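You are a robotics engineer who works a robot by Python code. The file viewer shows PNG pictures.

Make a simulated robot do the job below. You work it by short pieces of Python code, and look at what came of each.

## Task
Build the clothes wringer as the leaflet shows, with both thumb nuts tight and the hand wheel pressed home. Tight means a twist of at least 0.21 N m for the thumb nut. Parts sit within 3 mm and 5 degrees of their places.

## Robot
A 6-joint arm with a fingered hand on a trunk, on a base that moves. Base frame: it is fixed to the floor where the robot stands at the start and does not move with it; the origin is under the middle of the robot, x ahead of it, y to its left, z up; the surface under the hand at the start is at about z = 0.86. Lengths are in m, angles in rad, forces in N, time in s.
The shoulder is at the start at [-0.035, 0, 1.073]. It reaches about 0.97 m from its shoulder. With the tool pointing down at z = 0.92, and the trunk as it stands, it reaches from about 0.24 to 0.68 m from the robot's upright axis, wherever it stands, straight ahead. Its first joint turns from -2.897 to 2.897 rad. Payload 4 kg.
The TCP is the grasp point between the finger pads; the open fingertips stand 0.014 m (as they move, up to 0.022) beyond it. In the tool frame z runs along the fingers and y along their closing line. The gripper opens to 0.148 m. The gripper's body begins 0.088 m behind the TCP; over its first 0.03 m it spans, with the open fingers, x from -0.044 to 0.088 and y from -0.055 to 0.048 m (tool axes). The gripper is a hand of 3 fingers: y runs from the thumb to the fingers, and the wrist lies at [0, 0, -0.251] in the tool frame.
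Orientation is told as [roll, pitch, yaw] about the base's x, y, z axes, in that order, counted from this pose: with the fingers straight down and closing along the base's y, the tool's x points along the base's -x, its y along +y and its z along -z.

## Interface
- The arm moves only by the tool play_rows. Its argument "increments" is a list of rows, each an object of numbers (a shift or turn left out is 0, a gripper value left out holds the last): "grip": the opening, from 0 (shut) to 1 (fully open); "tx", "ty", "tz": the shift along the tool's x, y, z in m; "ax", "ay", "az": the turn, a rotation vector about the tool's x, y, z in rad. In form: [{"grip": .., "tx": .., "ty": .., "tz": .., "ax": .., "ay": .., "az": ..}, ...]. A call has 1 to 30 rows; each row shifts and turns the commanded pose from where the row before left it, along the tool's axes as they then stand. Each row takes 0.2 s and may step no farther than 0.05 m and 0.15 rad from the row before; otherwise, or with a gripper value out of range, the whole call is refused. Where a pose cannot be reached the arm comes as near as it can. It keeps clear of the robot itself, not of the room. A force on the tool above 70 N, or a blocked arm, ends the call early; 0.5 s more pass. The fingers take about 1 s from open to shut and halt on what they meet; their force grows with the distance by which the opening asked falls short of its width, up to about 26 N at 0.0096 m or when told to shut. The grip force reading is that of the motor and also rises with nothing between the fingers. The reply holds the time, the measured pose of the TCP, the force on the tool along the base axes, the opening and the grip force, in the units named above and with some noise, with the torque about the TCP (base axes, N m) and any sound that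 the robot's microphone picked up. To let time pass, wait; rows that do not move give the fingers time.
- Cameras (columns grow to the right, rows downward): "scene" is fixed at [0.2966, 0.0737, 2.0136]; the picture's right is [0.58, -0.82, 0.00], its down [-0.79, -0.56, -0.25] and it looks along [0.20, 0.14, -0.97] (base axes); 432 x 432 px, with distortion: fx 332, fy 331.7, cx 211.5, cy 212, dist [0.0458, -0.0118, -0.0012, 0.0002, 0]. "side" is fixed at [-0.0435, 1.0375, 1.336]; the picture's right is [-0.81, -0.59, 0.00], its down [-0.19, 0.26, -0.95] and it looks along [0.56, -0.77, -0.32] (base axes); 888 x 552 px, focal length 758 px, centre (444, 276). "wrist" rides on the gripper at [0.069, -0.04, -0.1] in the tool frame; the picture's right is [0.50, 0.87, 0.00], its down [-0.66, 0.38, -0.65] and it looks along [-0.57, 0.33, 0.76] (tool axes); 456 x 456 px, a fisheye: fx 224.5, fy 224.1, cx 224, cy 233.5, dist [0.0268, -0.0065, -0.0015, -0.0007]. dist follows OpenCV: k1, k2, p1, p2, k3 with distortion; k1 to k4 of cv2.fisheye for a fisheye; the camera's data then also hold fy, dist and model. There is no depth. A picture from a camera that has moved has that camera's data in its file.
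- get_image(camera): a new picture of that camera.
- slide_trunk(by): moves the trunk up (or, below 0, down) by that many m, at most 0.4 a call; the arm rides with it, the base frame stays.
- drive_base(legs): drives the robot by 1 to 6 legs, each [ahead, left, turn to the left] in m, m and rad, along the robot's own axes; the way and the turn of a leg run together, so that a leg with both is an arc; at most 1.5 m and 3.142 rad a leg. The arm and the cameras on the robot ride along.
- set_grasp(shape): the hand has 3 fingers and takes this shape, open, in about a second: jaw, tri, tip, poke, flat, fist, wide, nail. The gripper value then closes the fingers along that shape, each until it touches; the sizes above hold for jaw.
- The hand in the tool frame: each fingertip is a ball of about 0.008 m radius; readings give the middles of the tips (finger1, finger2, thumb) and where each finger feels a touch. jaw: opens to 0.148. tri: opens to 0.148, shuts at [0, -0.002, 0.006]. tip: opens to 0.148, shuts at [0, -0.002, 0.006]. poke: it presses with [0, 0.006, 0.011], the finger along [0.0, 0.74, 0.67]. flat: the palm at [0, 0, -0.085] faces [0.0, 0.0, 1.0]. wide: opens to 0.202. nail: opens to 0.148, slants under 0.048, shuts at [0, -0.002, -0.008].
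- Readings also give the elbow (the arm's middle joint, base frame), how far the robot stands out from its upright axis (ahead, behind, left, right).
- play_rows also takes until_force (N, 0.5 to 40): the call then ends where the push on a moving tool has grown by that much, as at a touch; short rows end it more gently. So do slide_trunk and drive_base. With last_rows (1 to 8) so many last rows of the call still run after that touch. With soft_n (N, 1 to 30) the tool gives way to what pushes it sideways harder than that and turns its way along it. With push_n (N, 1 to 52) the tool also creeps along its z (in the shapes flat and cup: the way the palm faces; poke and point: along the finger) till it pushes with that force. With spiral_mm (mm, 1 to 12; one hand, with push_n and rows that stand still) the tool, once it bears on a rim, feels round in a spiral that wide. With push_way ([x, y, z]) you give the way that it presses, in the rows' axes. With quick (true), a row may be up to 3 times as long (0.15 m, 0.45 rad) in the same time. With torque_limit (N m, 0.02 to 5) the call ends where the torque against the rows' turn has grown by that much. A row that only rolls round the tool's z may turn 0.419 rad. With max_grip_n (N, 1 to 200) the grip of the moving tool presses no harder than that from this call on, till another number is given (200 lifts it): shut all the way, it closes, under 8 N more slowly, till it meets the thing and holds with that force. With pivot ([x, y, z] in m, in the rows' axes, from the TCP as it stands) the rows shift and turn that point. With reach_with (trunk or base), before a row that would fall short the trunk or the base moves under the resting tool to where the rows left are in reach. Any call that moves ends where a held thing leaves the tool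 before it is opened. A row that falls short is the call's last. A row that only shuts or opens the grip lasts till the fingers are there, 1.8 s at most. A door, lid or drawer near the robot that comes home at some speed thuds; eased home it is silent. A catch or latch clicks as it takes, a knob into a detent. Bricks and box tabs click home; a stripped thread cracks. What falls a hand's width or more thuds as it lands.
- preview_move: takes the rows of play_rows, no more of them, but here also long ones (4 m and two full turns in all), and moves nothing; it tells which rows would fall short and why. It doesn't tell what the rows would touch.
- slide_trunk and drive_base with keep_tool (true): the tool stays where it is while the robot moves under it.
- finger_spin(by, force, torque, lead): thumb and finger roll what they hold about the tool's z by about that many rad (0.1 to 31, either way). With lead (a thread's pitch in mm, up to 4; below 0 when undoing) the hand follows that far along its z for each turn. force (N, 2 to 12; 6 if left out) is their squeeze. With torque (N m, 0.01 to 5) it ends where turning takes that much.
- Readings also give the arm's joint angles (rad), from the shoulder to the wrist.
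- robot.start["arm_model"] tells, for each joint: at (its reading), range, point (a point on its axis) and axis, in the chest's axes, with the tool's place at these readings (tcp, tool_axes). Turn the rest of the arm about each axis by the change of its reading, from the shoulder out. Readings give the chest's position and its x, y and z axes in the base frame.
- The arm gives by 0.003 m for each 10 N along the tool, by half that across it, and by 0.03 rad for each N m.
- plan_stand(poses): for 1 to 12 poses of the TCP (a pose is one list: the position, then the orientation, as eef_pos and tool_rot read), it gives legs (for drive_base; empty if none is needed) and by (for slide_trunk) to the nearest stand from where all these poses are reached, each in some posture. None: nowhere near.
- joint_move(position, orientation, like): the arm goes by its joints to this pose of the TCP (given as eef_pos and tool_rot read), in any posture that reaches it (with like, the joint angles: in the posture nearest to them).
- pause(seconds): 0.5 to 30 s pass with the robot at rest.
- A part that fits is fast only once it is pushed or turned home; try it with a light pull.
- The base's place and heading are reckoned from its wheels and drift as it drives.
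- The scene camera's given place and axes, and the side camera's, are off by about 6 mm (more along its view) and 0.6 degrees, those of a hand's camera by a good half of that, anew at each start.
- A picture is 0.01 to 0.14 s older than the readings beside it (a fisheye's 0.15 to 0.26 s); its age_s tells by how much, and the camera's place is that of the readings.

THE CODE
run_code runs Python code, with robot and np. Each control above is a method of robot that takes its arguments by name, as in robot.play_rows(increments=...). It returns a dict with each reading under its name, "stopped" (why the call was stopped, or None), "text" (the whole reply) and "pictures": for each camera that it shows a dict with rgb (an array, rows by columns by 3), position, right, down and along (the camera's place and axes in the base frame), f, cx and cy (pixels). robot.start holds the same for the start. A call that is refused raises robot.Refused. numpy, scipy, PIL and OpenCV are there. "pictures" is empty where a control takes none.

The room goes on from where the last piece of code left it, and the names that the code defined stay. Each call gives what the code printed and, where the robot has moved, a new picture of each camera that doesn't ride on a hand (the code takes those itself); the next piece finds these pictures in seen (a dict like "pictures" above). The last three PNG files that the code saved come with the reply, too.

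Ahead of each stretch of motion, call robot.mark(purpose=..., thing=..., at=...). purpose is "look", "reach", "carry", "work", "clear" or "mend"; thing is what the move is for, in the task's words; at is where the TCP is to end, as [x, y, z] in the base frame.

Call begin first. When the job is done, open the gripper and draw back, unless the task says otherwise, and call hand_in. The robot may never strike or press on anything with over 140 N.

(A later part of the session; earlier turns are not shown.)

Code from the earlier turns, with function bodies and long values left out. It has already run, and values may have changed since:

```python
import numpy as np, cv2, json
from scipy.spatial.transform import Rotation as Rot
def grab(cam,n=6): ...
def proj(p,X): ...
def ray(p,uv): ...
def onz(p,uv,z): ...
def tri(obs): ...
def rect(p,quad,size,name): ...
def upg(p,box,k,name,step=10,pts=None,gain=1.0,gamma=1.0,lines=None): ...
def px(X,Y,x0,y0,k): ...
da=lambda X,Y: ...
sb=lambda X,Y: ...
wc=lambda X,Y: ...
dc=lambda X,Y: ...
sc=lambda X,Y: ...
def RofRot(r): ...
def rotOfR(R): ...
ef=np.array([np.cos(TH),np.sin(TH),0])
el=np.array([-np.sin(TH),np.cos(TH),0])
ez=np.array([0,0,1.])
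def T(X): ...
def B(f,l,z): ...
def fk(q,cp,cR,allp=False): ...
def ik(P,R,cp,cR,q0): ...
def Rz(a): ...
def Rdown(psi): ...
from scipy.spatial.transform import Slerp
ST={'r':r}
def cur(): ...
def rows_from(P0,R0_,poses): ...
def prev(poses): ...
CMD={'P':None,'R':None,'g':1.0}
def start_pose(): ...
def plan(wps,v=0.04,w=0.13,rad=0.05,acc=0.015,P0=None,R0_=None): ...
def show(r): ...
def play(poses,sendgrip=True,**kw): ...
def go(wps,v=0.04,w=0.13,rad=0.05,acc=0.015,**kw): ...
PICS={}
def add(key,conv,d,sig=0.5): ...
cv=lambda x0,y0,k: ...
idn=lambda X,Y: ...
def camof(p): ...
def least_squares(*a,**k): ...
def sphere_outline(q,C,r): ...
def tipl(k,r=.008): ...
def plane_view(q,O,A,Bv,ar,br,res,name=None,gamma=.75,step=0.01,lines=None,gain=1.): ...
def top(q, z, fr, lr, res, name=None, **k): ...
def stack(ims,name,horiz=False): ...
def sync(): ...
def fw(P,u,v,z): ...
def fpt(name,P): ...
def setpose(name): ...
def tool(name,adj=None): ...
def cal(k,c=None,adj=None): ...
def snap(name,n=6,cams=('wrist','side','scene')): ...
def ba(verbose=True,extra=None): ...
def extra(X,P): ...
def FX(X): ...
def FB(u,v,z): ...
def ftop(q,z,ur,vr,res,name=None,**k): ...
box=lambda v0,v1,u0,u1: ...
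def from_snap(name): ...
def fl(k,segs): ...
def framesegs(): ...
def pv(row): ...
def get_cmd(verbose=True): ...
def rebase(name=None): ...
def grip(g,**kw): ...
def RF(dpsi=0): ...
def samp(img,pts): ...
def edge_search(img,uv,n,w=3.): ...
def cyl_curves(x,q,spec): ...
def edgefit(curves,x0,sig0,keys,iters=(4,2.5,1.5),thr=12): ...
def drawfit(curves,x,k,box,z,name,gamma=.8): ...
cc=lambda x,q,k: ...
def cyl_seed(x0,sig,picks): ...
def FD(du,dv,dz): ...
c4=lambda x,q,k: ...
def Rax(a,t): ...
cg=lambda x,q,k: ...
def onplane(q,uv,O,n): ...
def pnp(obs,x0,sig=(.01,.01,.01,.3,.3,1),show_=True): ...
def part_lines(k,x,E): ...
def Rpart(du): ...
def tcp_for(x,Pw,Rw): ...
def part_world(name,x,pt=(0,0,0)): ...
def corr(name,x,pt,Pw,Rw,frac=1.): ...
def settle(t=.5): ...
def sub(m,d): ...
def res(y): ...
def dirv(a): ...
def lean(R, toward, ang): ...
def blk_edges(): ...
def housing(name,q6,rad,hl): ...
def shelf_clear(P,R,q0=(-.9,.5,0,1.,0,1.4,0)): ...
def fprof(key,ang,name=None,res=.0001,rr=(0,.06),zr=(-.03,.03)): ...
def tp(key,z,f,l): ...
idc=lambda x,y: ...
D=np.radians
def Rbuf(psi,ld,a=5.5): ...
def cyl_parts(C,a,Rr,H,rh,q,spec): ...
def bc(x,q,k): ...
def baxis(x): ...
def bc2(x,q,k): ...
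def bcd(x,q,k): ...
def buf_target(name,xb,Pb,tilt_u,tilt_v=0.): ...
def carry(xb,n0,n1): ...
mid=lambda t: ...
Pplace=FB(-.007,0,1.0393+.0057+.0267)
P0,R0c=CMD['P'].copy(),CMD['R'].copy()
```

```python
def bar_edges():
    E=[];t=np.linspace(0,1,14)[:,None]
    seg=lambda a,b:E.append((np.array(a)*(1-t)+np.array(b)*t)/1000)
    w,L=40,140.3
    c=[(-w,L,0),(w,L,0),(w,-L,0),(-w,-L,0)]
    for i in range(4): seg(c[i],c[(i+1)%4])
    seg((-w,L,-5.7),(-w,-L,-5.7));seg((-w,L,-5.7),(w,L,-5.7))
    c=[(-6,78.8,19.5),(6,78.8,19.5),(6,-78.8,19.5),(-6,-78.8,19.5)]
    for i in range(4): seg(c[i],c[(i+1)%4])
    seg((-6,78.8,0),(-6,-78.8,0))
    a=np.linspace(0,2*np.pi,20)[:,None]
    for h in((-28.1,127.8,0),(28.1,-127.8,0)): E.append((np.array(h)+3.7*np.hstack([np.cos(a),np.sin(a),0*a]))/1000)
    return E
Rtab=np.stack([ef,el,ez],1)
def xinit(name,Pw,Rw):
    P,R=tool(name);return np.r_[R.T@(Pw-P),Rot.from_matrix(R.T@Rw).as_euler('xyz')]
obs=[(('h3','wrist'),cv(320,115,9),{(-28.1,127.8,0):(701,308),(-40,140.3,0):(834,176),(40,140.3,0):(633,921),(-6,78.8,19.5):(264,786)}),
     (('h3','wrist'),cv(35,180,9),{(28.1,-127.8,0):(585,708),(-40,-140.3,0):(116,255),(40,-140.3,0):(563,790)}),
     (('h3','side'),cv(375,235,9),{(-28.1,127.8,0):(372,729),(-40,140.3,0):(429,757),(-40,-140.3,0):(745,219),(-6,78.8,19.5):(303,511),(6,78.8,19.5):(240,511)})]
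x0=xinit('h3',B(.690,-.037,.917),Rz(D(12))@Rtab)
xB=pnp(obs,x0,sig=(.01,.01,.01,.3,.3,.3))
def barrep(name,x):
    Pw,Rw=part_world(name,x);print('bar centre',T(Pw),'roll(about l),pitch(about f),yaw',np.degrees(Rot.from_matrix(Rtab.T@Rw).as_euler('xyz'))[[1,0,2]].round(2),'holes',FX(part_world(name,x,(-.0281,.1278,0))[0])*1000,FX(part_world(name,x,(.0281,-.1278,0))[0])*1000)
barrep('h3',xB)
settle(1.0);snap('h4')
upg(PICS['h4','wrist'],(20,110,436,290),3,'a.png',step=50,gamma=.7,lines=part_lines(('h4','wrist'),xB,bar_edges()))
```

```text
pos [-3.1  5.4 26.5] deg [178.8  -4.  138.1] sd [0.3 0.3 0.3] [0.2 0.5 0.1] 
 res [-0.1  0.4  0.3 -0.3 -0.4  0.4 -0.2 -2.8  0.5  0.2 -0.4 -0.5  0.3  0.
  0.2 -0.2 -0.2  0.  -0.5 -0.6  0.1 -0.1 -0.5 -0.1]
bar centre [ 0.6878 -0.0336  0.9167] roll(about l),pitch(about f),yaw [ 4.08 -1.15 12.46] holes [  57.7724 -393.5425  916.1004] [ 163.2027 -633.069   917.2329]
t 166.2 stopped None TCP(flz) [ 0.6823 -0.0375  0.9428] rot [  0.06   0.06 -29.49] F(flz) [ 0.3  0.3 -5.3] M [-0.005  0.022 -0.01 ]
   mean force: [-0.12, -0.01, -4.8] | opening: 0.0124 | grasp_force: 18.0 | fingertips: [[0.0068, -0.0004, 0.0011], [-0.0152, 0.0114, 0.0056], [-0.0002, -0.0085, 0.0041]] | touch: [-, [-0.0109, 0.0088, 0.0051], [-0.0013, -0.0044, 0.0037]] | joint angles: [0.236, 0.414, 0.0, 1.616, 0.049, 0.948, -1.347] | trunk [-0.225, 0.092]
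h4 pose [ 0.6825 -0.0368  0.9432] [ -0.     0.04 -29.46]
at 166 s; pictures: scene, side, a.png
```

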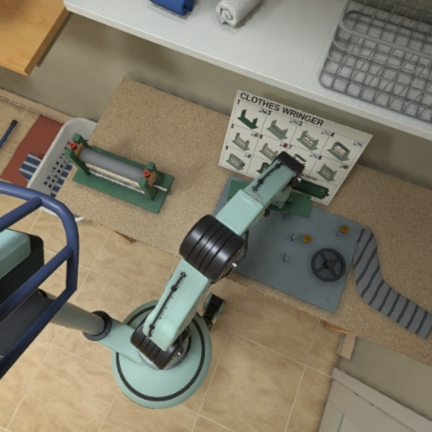

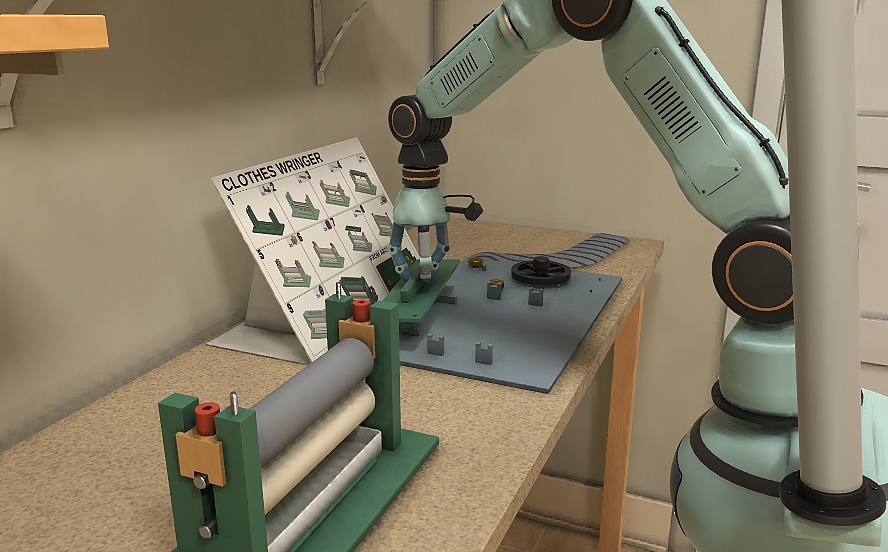

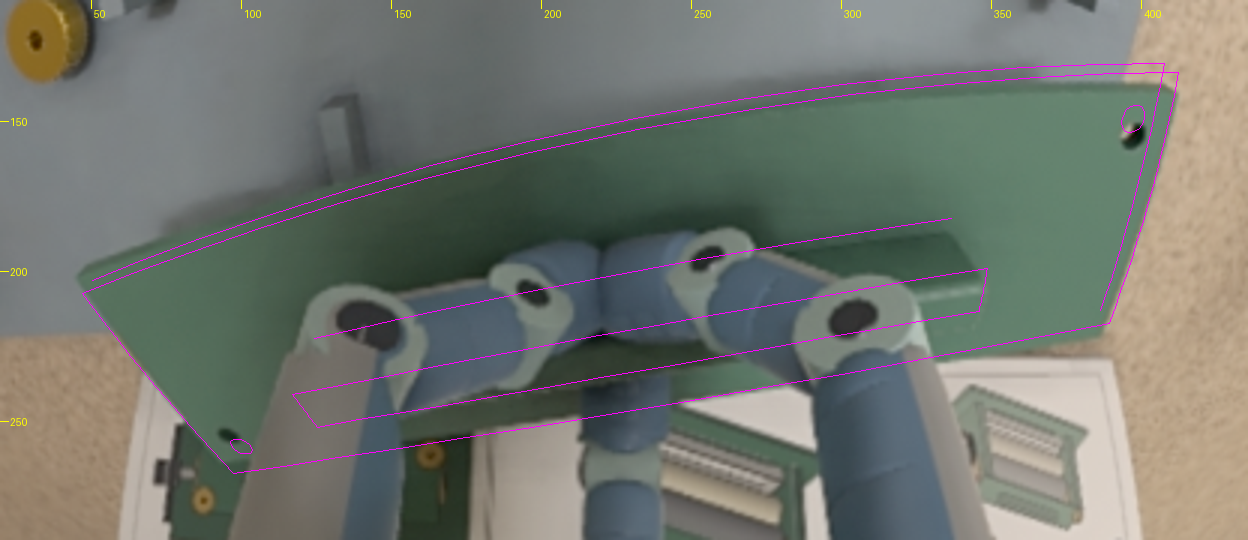

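```python
def seg3(a,b,n=10):
    t=np.linspace(0,1,n)[:,None];return (np.array(a,float)*(1-t)+np.array(b,float)*t)/1000
def circ3(h,r=3.7,a0=0,a1=345,n=14):
    a=np.radians(np.linspace(a0,a1,n))[:,None];return (np.array(h,float)+r*np.hstack([np.cos(a),np.sin(a),0*a]))/1000
def barfit(name,x0,E,iters=(6,3,1.5),sig=(.003,.003,.003,.03,.03,.05)):
    def cur(x,q,k):
        R=Rot.from_euler('xyz',x[3:]).as_matrix();return [q['tcp']+(e@R.T+x[:3])@q['R'].T for e in E[k[1]]]
    return edgefit(cur,x0,sig,[(name,c) for c in E],iters=iters,thr=8)
EB={'wrist':[seg3((-40,135,-5.7),(-40,-135,-5.7),24),seg3((-35,140.3,0),(35,140.3,0)),seg3((-35,-140.3,0),(25,-140.3,0)),seg3((40,135,0),(40,110,0),5)],
    'side':[seg3((-40,120,-5.7),(-40,-130,-5.7),20),seg3((-35,-140.3,0),(-10,-140.3,0),5)]}
xx=xB.copy();xx[5]+=D(1.8)
x4=barfit('h4',xx,EB);barrep('h4',x4)
for n in('h5','h6'):
    r=robot.pause(seconds=.5);ST['r']=r;print(r['fingertips'],r['touch'],r['grasp_force']);snap(n);x4=barfit(n,x4,EB);barrep(n,x4)
upg(PICS['h6','wrist'],(20,110,436,290),3,'a.png',step=50,gamma=.7,lines=part_lines(('h6','wrist'),x4,bar_edges()))
```

```text
fit [  -3.7    4.7   26.5 3125.1  -73.  2445.2] sd [0.4 0.6 0.1 4.7 6.1 2.4] med 0.23
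bar centre [ 0.688  -0.0345  0.9167] roll(about l),pitch(about f),yaw [ 4.21 -0.92 10.44] holes [  62.2585 -392.6879  916.6961] [ 159.1085 -635.8131  916.6716]
[[0.0068, -0.0004, 0.0011], [-0.0152, 0.0114, 0.0056], [-0.0002, -0.0085, 0.0041]] [None, [-0.0109, 0.0075, 0.006], [-0.0013, -0.0048, 0.0039]] 18.8
h5 pose [ 0.6825 -0.0369  0.9432] [ -0.     0.04 -29.46]
fit [  -3.9    4.7   26.5 3124.8  -65.9 2458.5] sd [0.5 0.7 0.2 5.3 6.8 2.5] med 0.35
bar centre [ 0.6881 -0.0347  0.9167] roll(about l),pitch(about f),yaw [ 3.81 -0.94  9.68] holes [  63.9693 -392.1851  916.5053] [ 157.5751 -636.5773  916.9591]
[[0.007, -0.0009, 0.0006], [-0.0157, 0.0097, 0.0067], [0.0004, -0.0095, 0.0042]] [None, [-0.0113, 0.0071, 0.0057], [-0.0014, -0.005, 0.0042]] 18.3
h6 pose [ 0.6824 -0.0369  0.9432] [ -0.     0.04 -29.46]
fit [  -4.8    3.1   26.3 3131.   -77.7 2473.8] sd [0.5 0.8 0.2 6.2 6.5 3. ] med 0.4
bar centre [ 0.6882 -0.0365  0.9169] roll(about l),pitch(about f),yaw [ 4.49 -0.58  8.8 ] holes [  65.918  -393.3382  917.8466] [ 155.6533 -639.1717  916.0377]
at 167 s; pictures: scene, side, a.png
```

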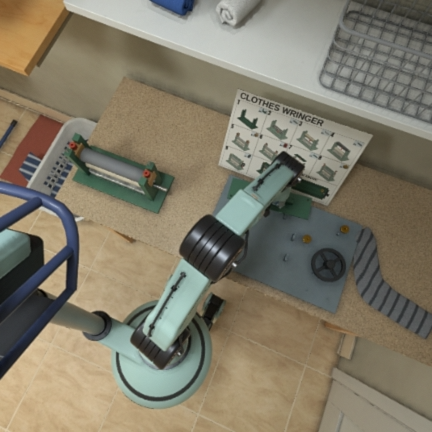

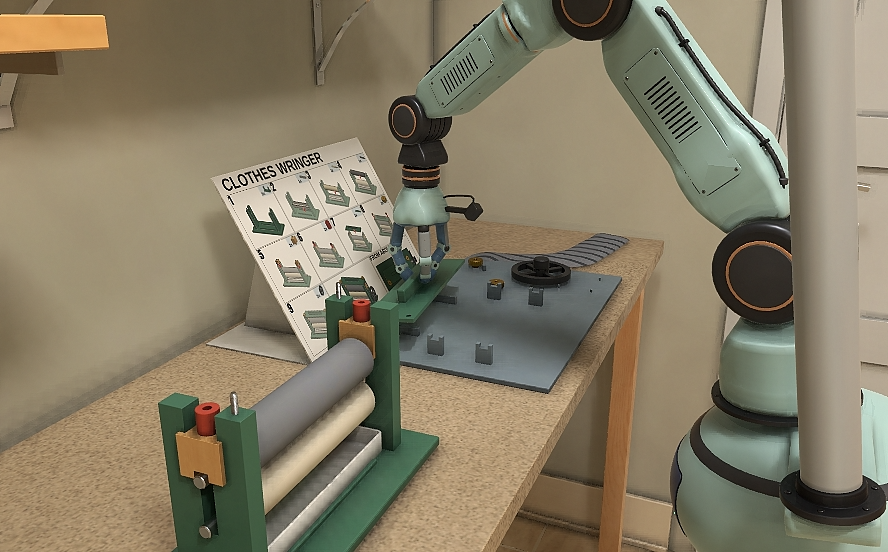

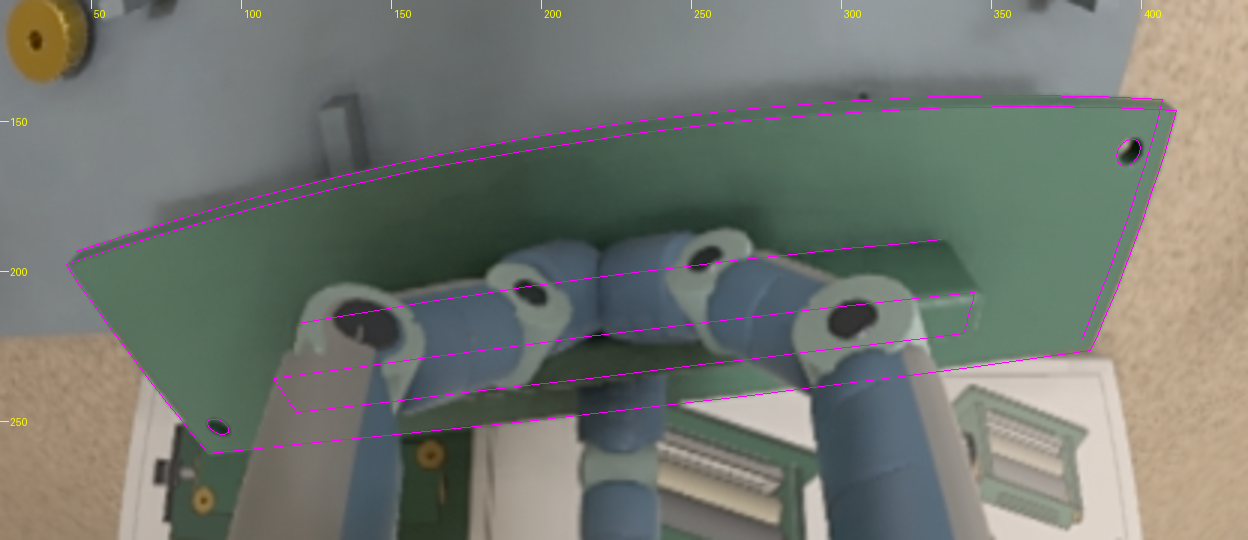

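```python
top(('h6','wrist'),.8763,(.62,.70),(.06,-.14),.0002,gamma=.7).save('a.png')
upg(PICS['h6','side'],(395,280,470,345),14,'b.png',gamma=.7)
```

```text
at 167 s; pictures: a.png, b.png
```

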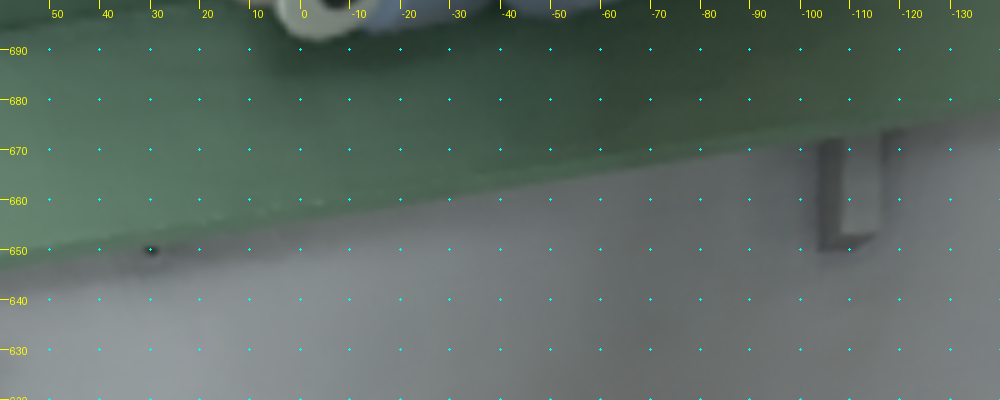

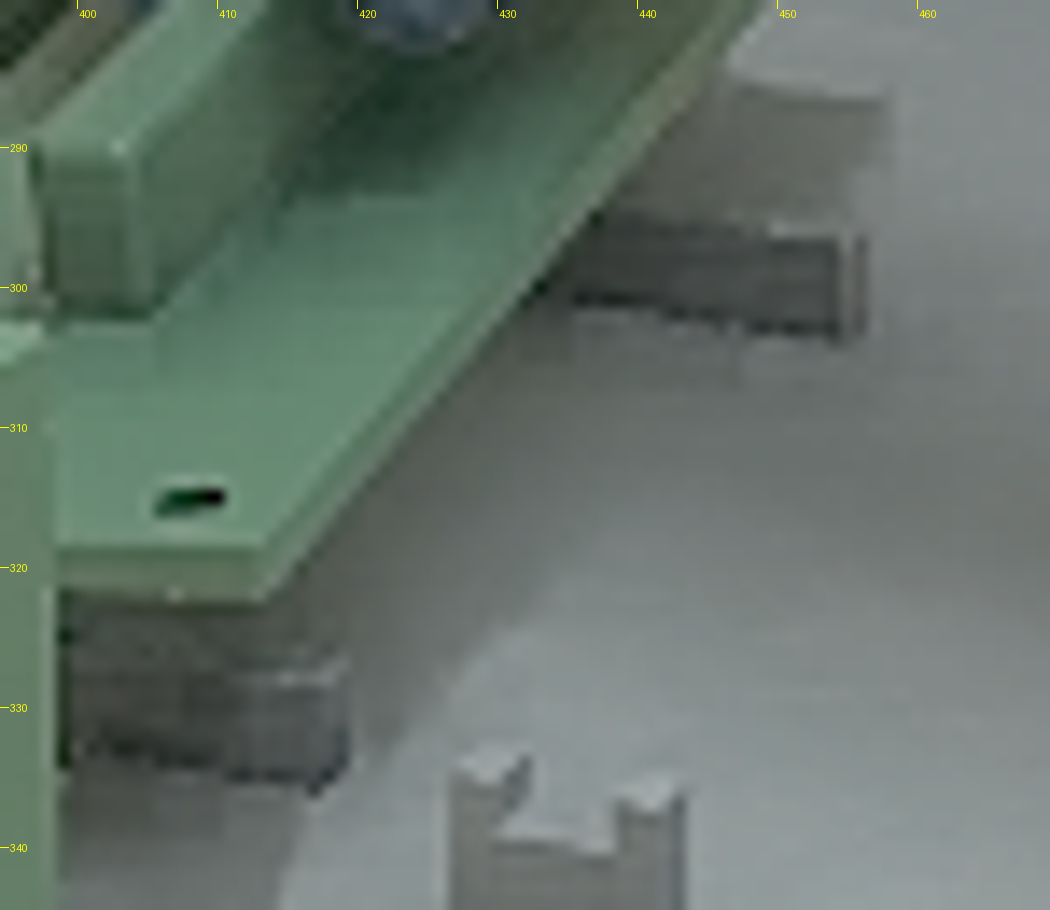

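```python
rebase()
P0,R0c=CMD['P'].copy(),CMD['R'].copy()
Pe=B(.6818,-.0378,.9080);Re=Rz(D(-6))@R0c
robot.mark(purpose='mend',thing='top bar',at=[float(x) for x in Pe])
go([(Pe,Re,None)],v=.012,w=.04,acc=.004);settle();snap('h7');rebase('h7')
top(('h7','wrist'),.882,(.62,.76),(.13,-.21),.00035,gamma=.7).save('b.png')
upg(PICS['h7','side'],(385,255,485,345),10,'c.png',gamma=.7)
```

```text
cmd [ 0.6816 -0.0373  0.9448] [  0.    -0.02 -29.72] fit 0.0009
t 168.6 stopped None TCP(flz) [ 0.6815 -0.038   0.9075] rot [  0.17   0.06 -35.73] F(flz) [-1.3 -0.6  0.1] M [ 0.034 -0.12  -0.01 ]
   opening: 0.0134 | grasp_force: 18.1 | fingertips: [[0.0072, -0.0009, 0.0003], [-0.0157, 0.0097, 0.0067], [0.0004, -0.0095, 0.0042]] | touch: [[0.0028, -0.001, 0.0006], [-0.0121, 0.0072, 0.0061], [-0.0024, -0.0055, 0.004]] | joint angles: [0.236, 0.464, 0.0, 1.642, 0.056, 0.869, -1.248] | joints allow a turn about the tool's z of: [4.189, -1.745] | trunk [-0.225, 0.092]
t 169.1 stopped None TCP(flz) [ 0.6816 -0.0379  0.9076] rot [  0.23   0.06 -35.56] F(flz) [ 0.1 -0.4  0.9] M [ 0.011 -0.043  0.02 ]
   mean force: [-0.29, -0.09, -0.27] | opening: 0.0128 | grasp_force: 18.0 | fingertips: [[0.0072, -0.0009, 0.0003], [-0.0157, 0.0097, 0.0067], [0.0004, -0.0095, 0.0042]] | touch: [[0.0026, -0.0014, 0.0011], [-0.0122, 0.0068, 0.0063], [-0.0015, -0.0054, 0.0035]] | joint angles: [0.236, 0.463, 0.0, 1.644, 0.056, 0.867, -1.25] | trunk [-0.225, 0.092]
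h7 pose [ 0.682  -0.0369  0.9088] [  0.25   0.03 -35.6 ]
cmd [ 0.6816 -0.038   0.9082] [  0.    -0.03 -35.7 ] fit 0.0009
  measured-commanded [0.4 1.1 0.6] [ 0.24 -0.1   0.1 ]
at 169 s; pictures: scene, side, b.png, c.png
```

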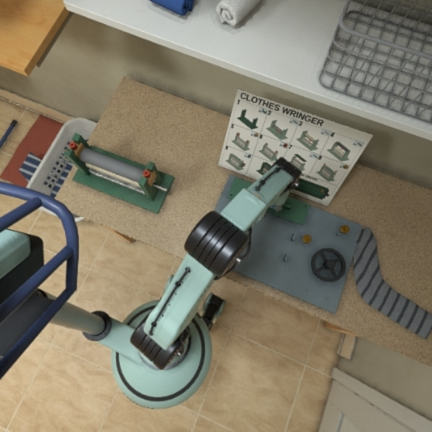

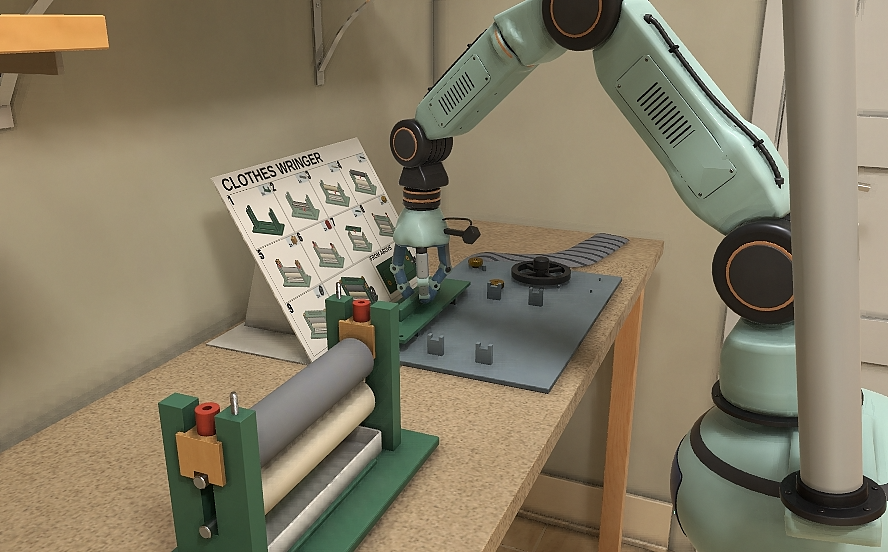

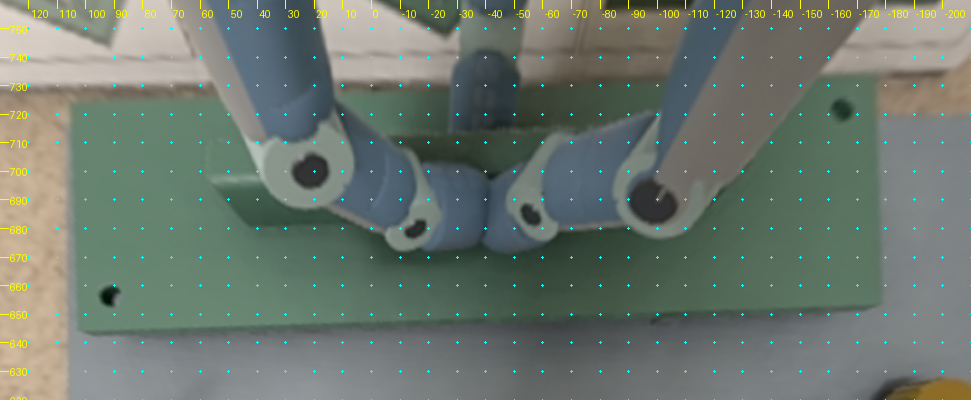

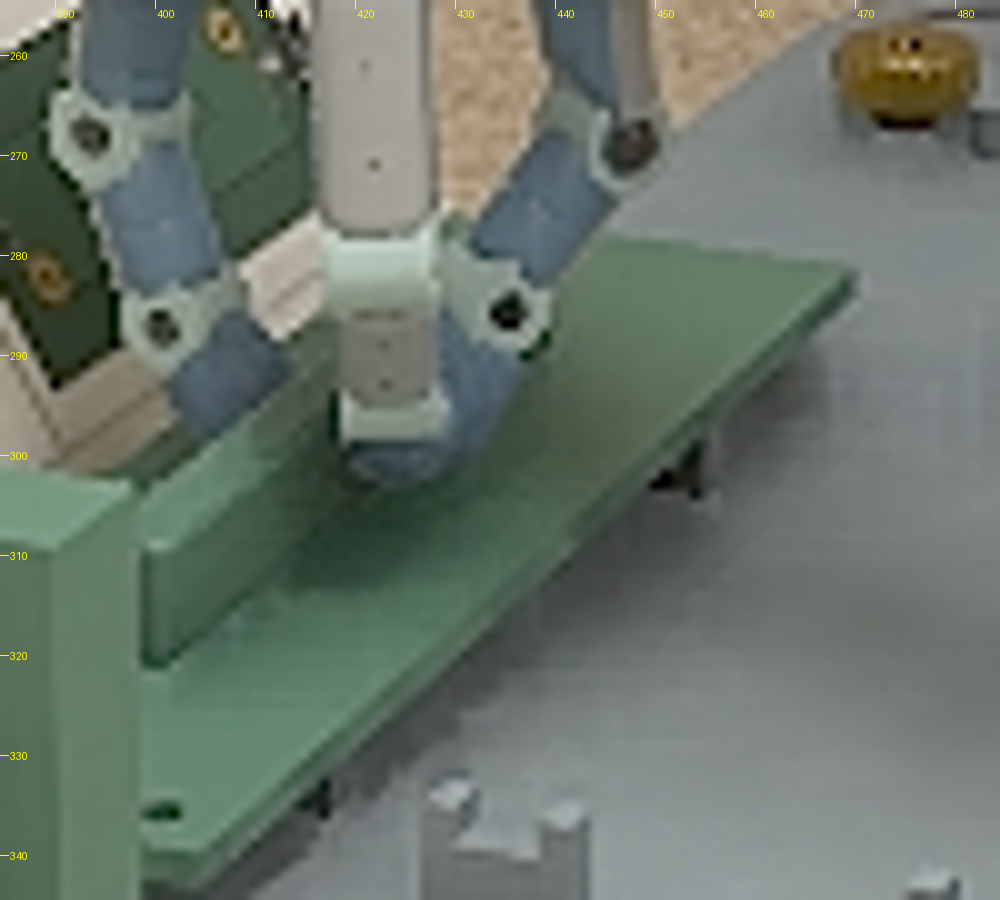

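```python
P0,R0c=CMD['P'].copy(),CMD['R'].copy()
Rb=Rdown(D(-90+1.9))
Pg=B(.6888,-.0366,.8895)+dirv(D(1.9))*.0163
robot.mark(purpose='mend',thing='top bar',at=[float(x) for x in Pg])
mid=lambda t:Slerp([0,1],Rot.from_matrix([R0c,Rb]))(t).as_matrix()
pre=[(P0,R0c,.16),(P0+.001*ez,R0c,.24),(P0+.006*ez,R0c,.29),(P0+.016*ez,mid(.03),.33)]
Ph=Pg+.034*ez
rest=[(B(.684+(.7051-.684)*t,-.037,z),mid(t),g) for t,z,g in((.12,.934,.40),(.25,.939,.48),(.39,.940,.56),(.53,.940,.64),(.67,.939,.72),(.80,.936,.79),(.91,.931,.84),(.98,.926,.86))]+[(Ph,Rb,.86)]
play(pre+rest);settle();snap('h8');rebase('h8')
top(('h8','wrist'),.882,(.62,.78),(.13,-.21),.00035,gamma=.7).save('b.png')
upg(PICS['h8','side'],(365,245,485,345),9,'c.png',gamma=.7)
```

```text
t 174.0 stopped None TCP(flz) [ 0.7044 -0.0371  0.9228] rot [  0.     0.11 -88.04] F(flz) [-0.6 -0.2  0.6] M [0.004 0.02  0.04 ]
   opening: 0.1268 | grasp_force: 0.2 | fingertips: [[0.0618, 0.0365, 0.0062], [-0.0613, 0.0352, 0.0057], [-0.0004, -0.0714, 0.0052]] | joint angles: [0.225, 0.494, 0.0, 1.539, 0.051, 0.944, -0.318] | joints allow a turn about the tool's z of: [3.316, -2.618] | trunk [-0.225, 0.092]
t 174.5 stopped None TCP(flz) [ 0.7043 -0.037   0.923 ] rot [  0.     0.11 -87.93] F(flz) [-0.7 -0.6  0.1] M [ 0.002  0.01  -0.01 ]
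   mean force: [-0.18, -0.05, -0.14] | opening: 0.1267 | grasp_force: 0.1 | fingertips: [[0.0618, 0.0365, 0.0062], [-0.0613, 0.0352, 0.0057], [-0.0004, -0.0714, 0.0052]] | joint angles: [0.225, 0.492, 0.0, 1.539, 0.051, 0.944, -0.319] | trunk [-0.225, 0.092]
h8 pose [ 0.7043 -0.0368  0.9235] [  0.05   0.16 -87.94]
cmd [ 0.7044 -0.0357  0.9226] [  0.01  -0.   -88.12] fit 0.0009
  measured-commanded [-0.1 -1.1  0.9] [ 0.16 -0.04  0.18]
at 174 s; pictures: scene, side, b.png, c.png
```

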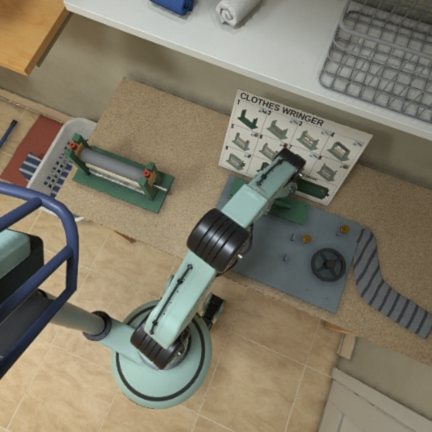

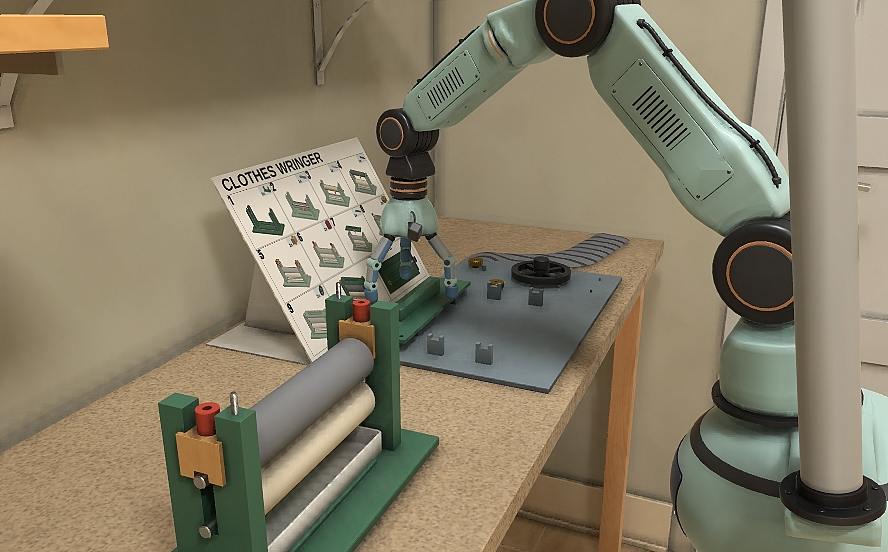

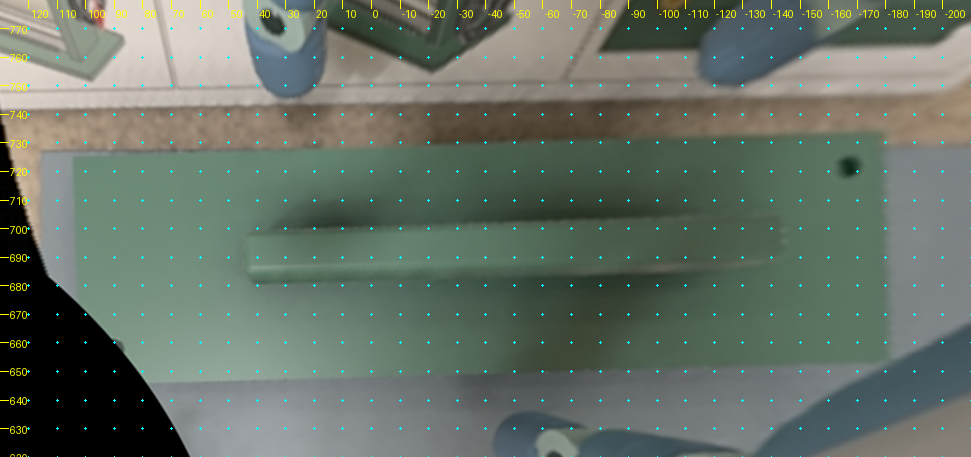

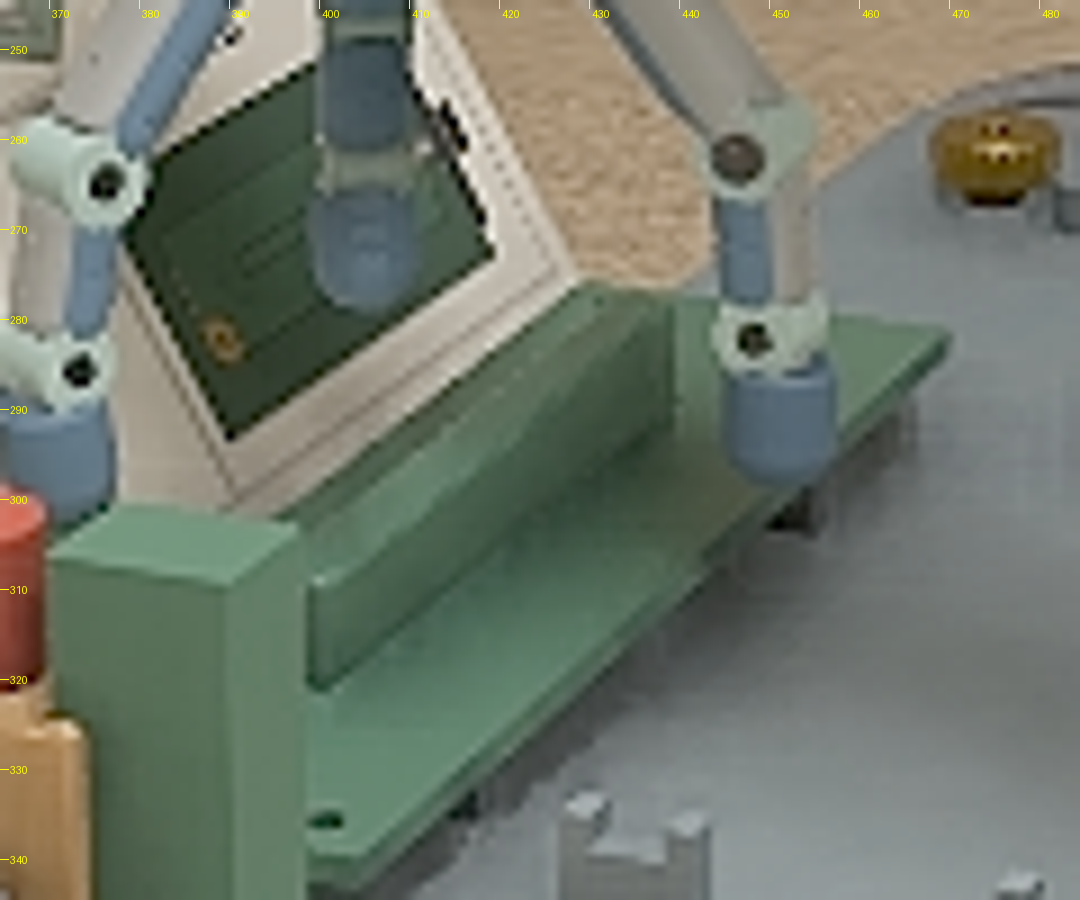

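```python
Rc=CMD['R'].copy()
Pg=B(.6893,-.0368,.8895)+dirv(D(1.8))*.0163
r=go([(Pg+.002*ef+.022*ez,Rc,None),(Pg+.002*ef+.004*ez,Rc,None),(Pg+.0005*ef,Rc,None)],v=.009,acc=.004,rad=.004,until_force=5)
if not r['stopped']:
    grip(0.,max_grip_n=18);settle()
snap('h9');rebase('h9')
top(('h9','wrist'),.882,(.62,.78),(.13,-.21),.00035,gamma=.7).save('b.png')
upg(PICS['h9','side'],(365,245,485,345),9,'c.png',gamma=.7)
```

```text
t 176.4 stopped None TCP(flz) [ 0.7062 -0.0357  0.8905] rot [  0.     0.11 -87.93] F(flz) [ 1.1 -0.5 -0.5] M [0.002 0.01  0.   ]
   opening: 0.1267 | grasp_force: 0.1 | fingertips: [[0.0618, 0.0365, 0.0062], [-0.0613, 0.0352, 0.0057], [-0.0004, -0.0714, 0.0052]] | joint angles: [0.22, 0.545, 0.0, 1.552, 0.052, 0.881, -0.318] | joints allow a turn about the tool's z of: [3.316, -2.618] | trunk [-0.225, 0.092]
t 177.9 stopped None TCP(flz) [ 0.7068 -0.0356  0.8906] rot [  0.     0.11 -87.93] F(flz) [ 1.6  0.9 -0.2] M [0.038 0.032 0.   ]
   mean force: [0.32, 0.14, 0.01] | opening: 0.0991 | grasp_force: 0.1 | fingertips: [[0.0452, 0.0278, 0.0047], [-0.0482, 0.0287, 0.0048], [-0.0004, -0.0668, 0.0057]] | touch: [[0.0451, 0.0207, 0.0045], [-0.0487, 0.0207, 0.0055], [0.0009, -0.0598, 0.0023]] | joint angles: [0.218, 0.545, 0.0, 1.55, 0.052, 0.881, -0.316] | joints allow a turn about the tool's z of: [3.316, -2.618] | trunk [-0.225, 0.092]
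t 178.4 stopped None TCP(flz) [ 0.7066 -0.0354  0.8905] rot [  0.     0.11 -88.04] F(flz) [ 1.4  0.7 -0.5] M [ 0.007  0.029 -0.04 ]
   mean force: [1.57, 1.26, -0.11] | opening: 0.0963 | grasp_force: 15.8 | fingertips: [[0.0424, 0.0266, 0.0056], [-0.0468, 0.0277, 0.0057], [-0.0003, -0.0657, 0.0059]] | touch: [[0.0432, 0.02, 0.0057], [-0.0469, 0.0202, 0.006], [0.0004, -0.0602, 0.0027]] | joint angles: [0.218, 0.545, 0.0, 1.552, 0.052, 0.881, -0.316] | trunk [-0.225, 0.092]
h9 pose [ 0.7069 -0.0353  0.8905] [  0.02   0.17 -88.  ]
cmd [ 0.7064 -0.0364  0.8897] [  0.   -0.  -88.1] fit 0.0008
  measured-commanded [0.5 1.1 0.8] [ 0.17 -0.01  0.1 ]
at 178 s; pictures: scene, side, b.png, c.png
```

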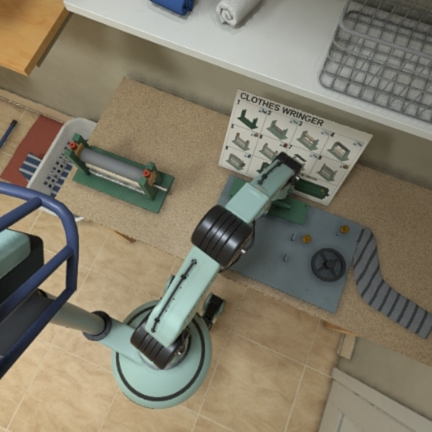

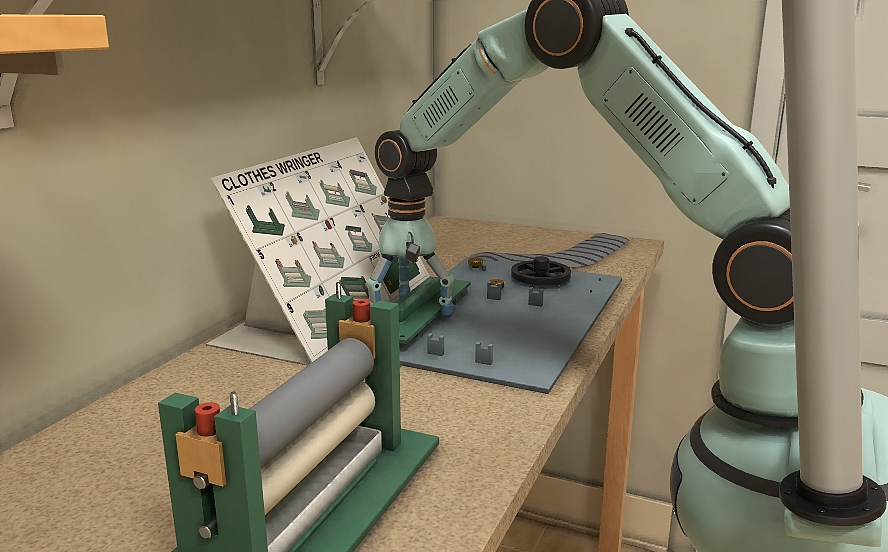

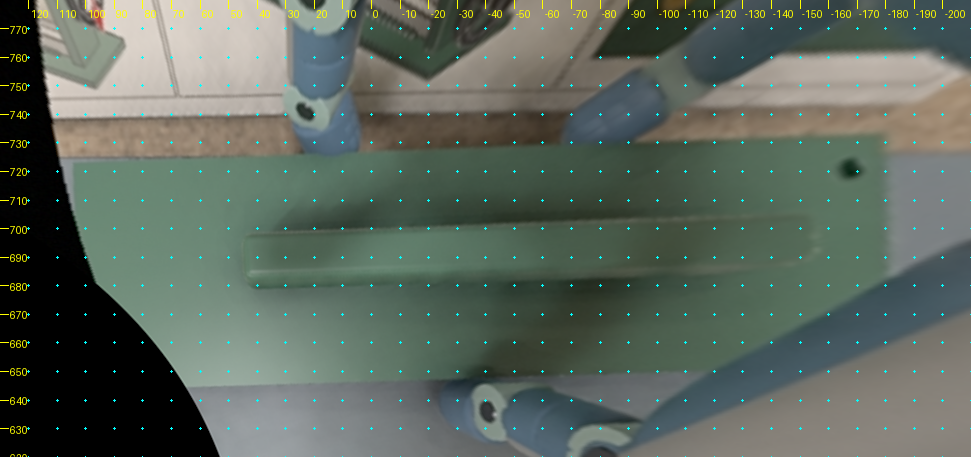

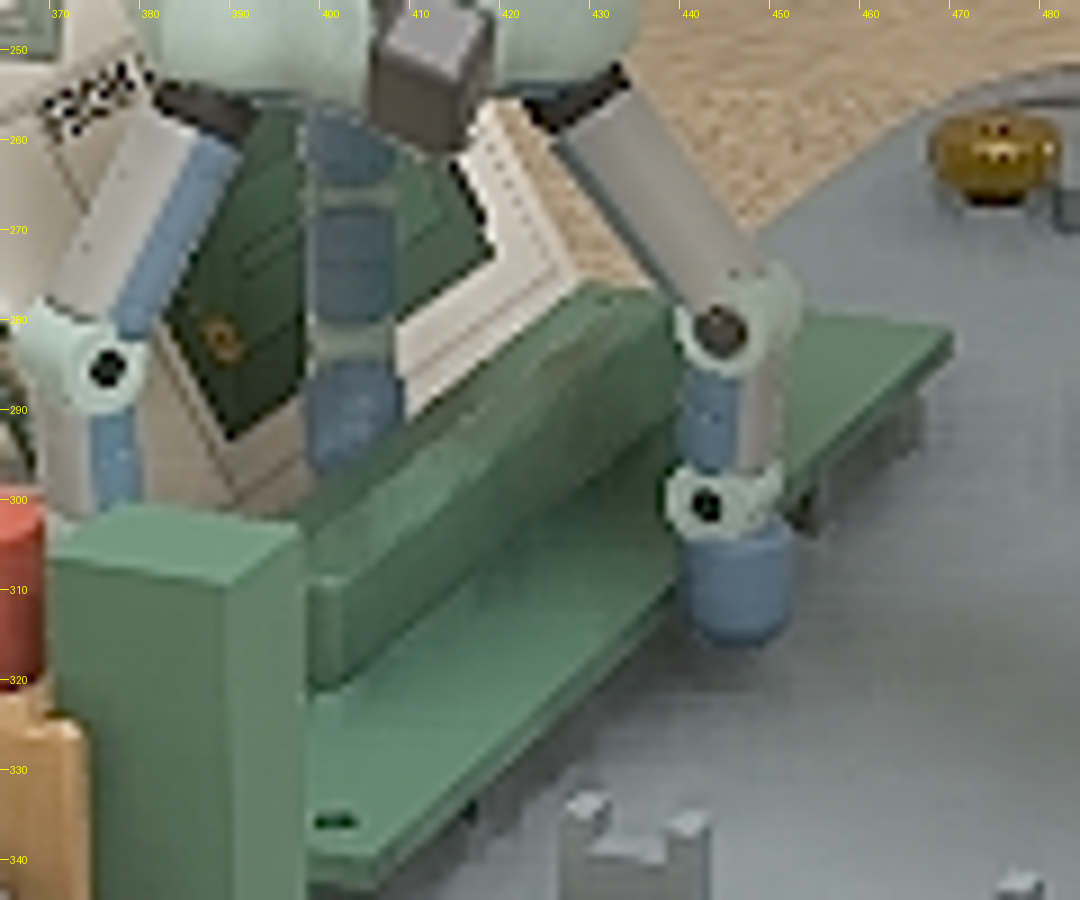

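```python
Pplace=FB(.020,0,1.0393+.0057+.0085)
robot.mark(purpose='carry',thing='top bar',at=[float(x) for x in Pplace])
P0,R0c=CMD['P'].copy(),CMD['R'].copy()
go([(P0+.04*ez-.003*ef,R0c,None)],v=.014,acc=.005);settle();snap('h10');rebase('h10')
EB={'wrist':[seg3((-40,90,0),(-40,10,0),10),seg3((40,135,0),(40,70,0),8),seg3((40,35,0),(40,-15,0),6),seg3((40,-85,0),(40,-135,0),6),seg3((35,140.3,0),(15,140.3,0),5),seg3((-5,-140.3,0),(35,-140.3,0),6)],
    'side':[seg3((-40,130,-5.7),(-40,40,-5.7),10),seg3((-40,-70,-5.7),(-40,-130,-5.7),8),seg3((-35,-140.3,0),(-10,-140.3,0),5)]}
x0=xinit('h10',B(.6868-.003,-.036,.882+.04),Rz(D(1.8))@Rtab)
xB=barfit('h10',x0,EB,iters=(6,4,2,1.5));barrep('h10',xB)
upg(PICS['h10','wrist'],(100,0,400,340),3,'a.png',step=50,gamma=.7,lines=part_lines(('h10','wrist'),xB,bar_edges()))
upg(PICS['h10','side'],(365,235,485,335),9,'c.png',gamma=.7,lines=part_lines(('h10','side'),xB,bar_edges()))
```

```text
t 180.1 stopped None TCP(flz) [ 0.7045 -0.0368  0.9309] rot [ -0.11   0.   -87.99] F(flz) [-0.1 -0.6 -4.3] M [-0.    -0.092  0.01 ]
   opening: 0.0818 | grasp_force: 18.4 | fingertips: [[0.0309, 0.0239, 0.0055], [-0.0332, 0.0232, 0.0056], [-0.0004, -0.066, 0.0054]] | touch: [[0.031, 0.0181, 0.005], [-0.0332, 0.0192, 0.0051], [0.0003, -0.0617, 0.0035]] | joint angles: [0.223, 0.483, 0.0, 1.532, 0.045, 0.963, -0.314] | joints allow a turn about the tool's z of: [3.316, -2.618] | trunk [-0.225, 0.092]
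t 180.6 stopped None TCP(flz) [ 0.7045 -0.0368  0.9309] rot [ -0.11   0.   -87.99] F(flz) [ 0.   0.1 -5.2] M [-0.02  -0.088 -0.03 ]
   mean force: [0.24, -0.36, -5.03] | opening: 0.0818 | grasp_force: 18.3 | fingertips: [[0.0309, 0.0239, 0.0055], [-0.0332, 0.0232, 0.0056], [-0.0004, -0.066, 0.0054]] | touch: [[0.0305, 0.018, 0.0054], [-0.0334, 0.0183, 0.0046], [0.0005, -0.0616, 0.003]] | joint angles: [0.223, 0.483, 0.0, 1.532, 0.045, 0.962, -0.314] | trunk [-0.225, 0.092]
h10 pose [ 0.7052 -0.0363  0.9309] [ -0.11   0.05 -87.97]
cmd [ 0.7034 -0.0365  0.9301] [  0.   -0.  -88.1] fit 0.0012
  measured-commanded [1.8 0.1 0.8] [0.05 0.12 0.13]
fit [  -0.4  -21.7    7.5 3130.8   49.8 1576.5] sd [0.6 0.2 0.2 3.5 8.7 2.1] med 0.86
bar centre [ 0.6835 -0.0375  0.9235] roll(about l),pitch(about f),yaw [-2.74 -0.57  1.7 ] holes [  76.8598 -389.5793  920.8564] [ 135.3102 -644.6207  926.0723]
at 181 s; pictures: scene, side, a.png, c.png
```

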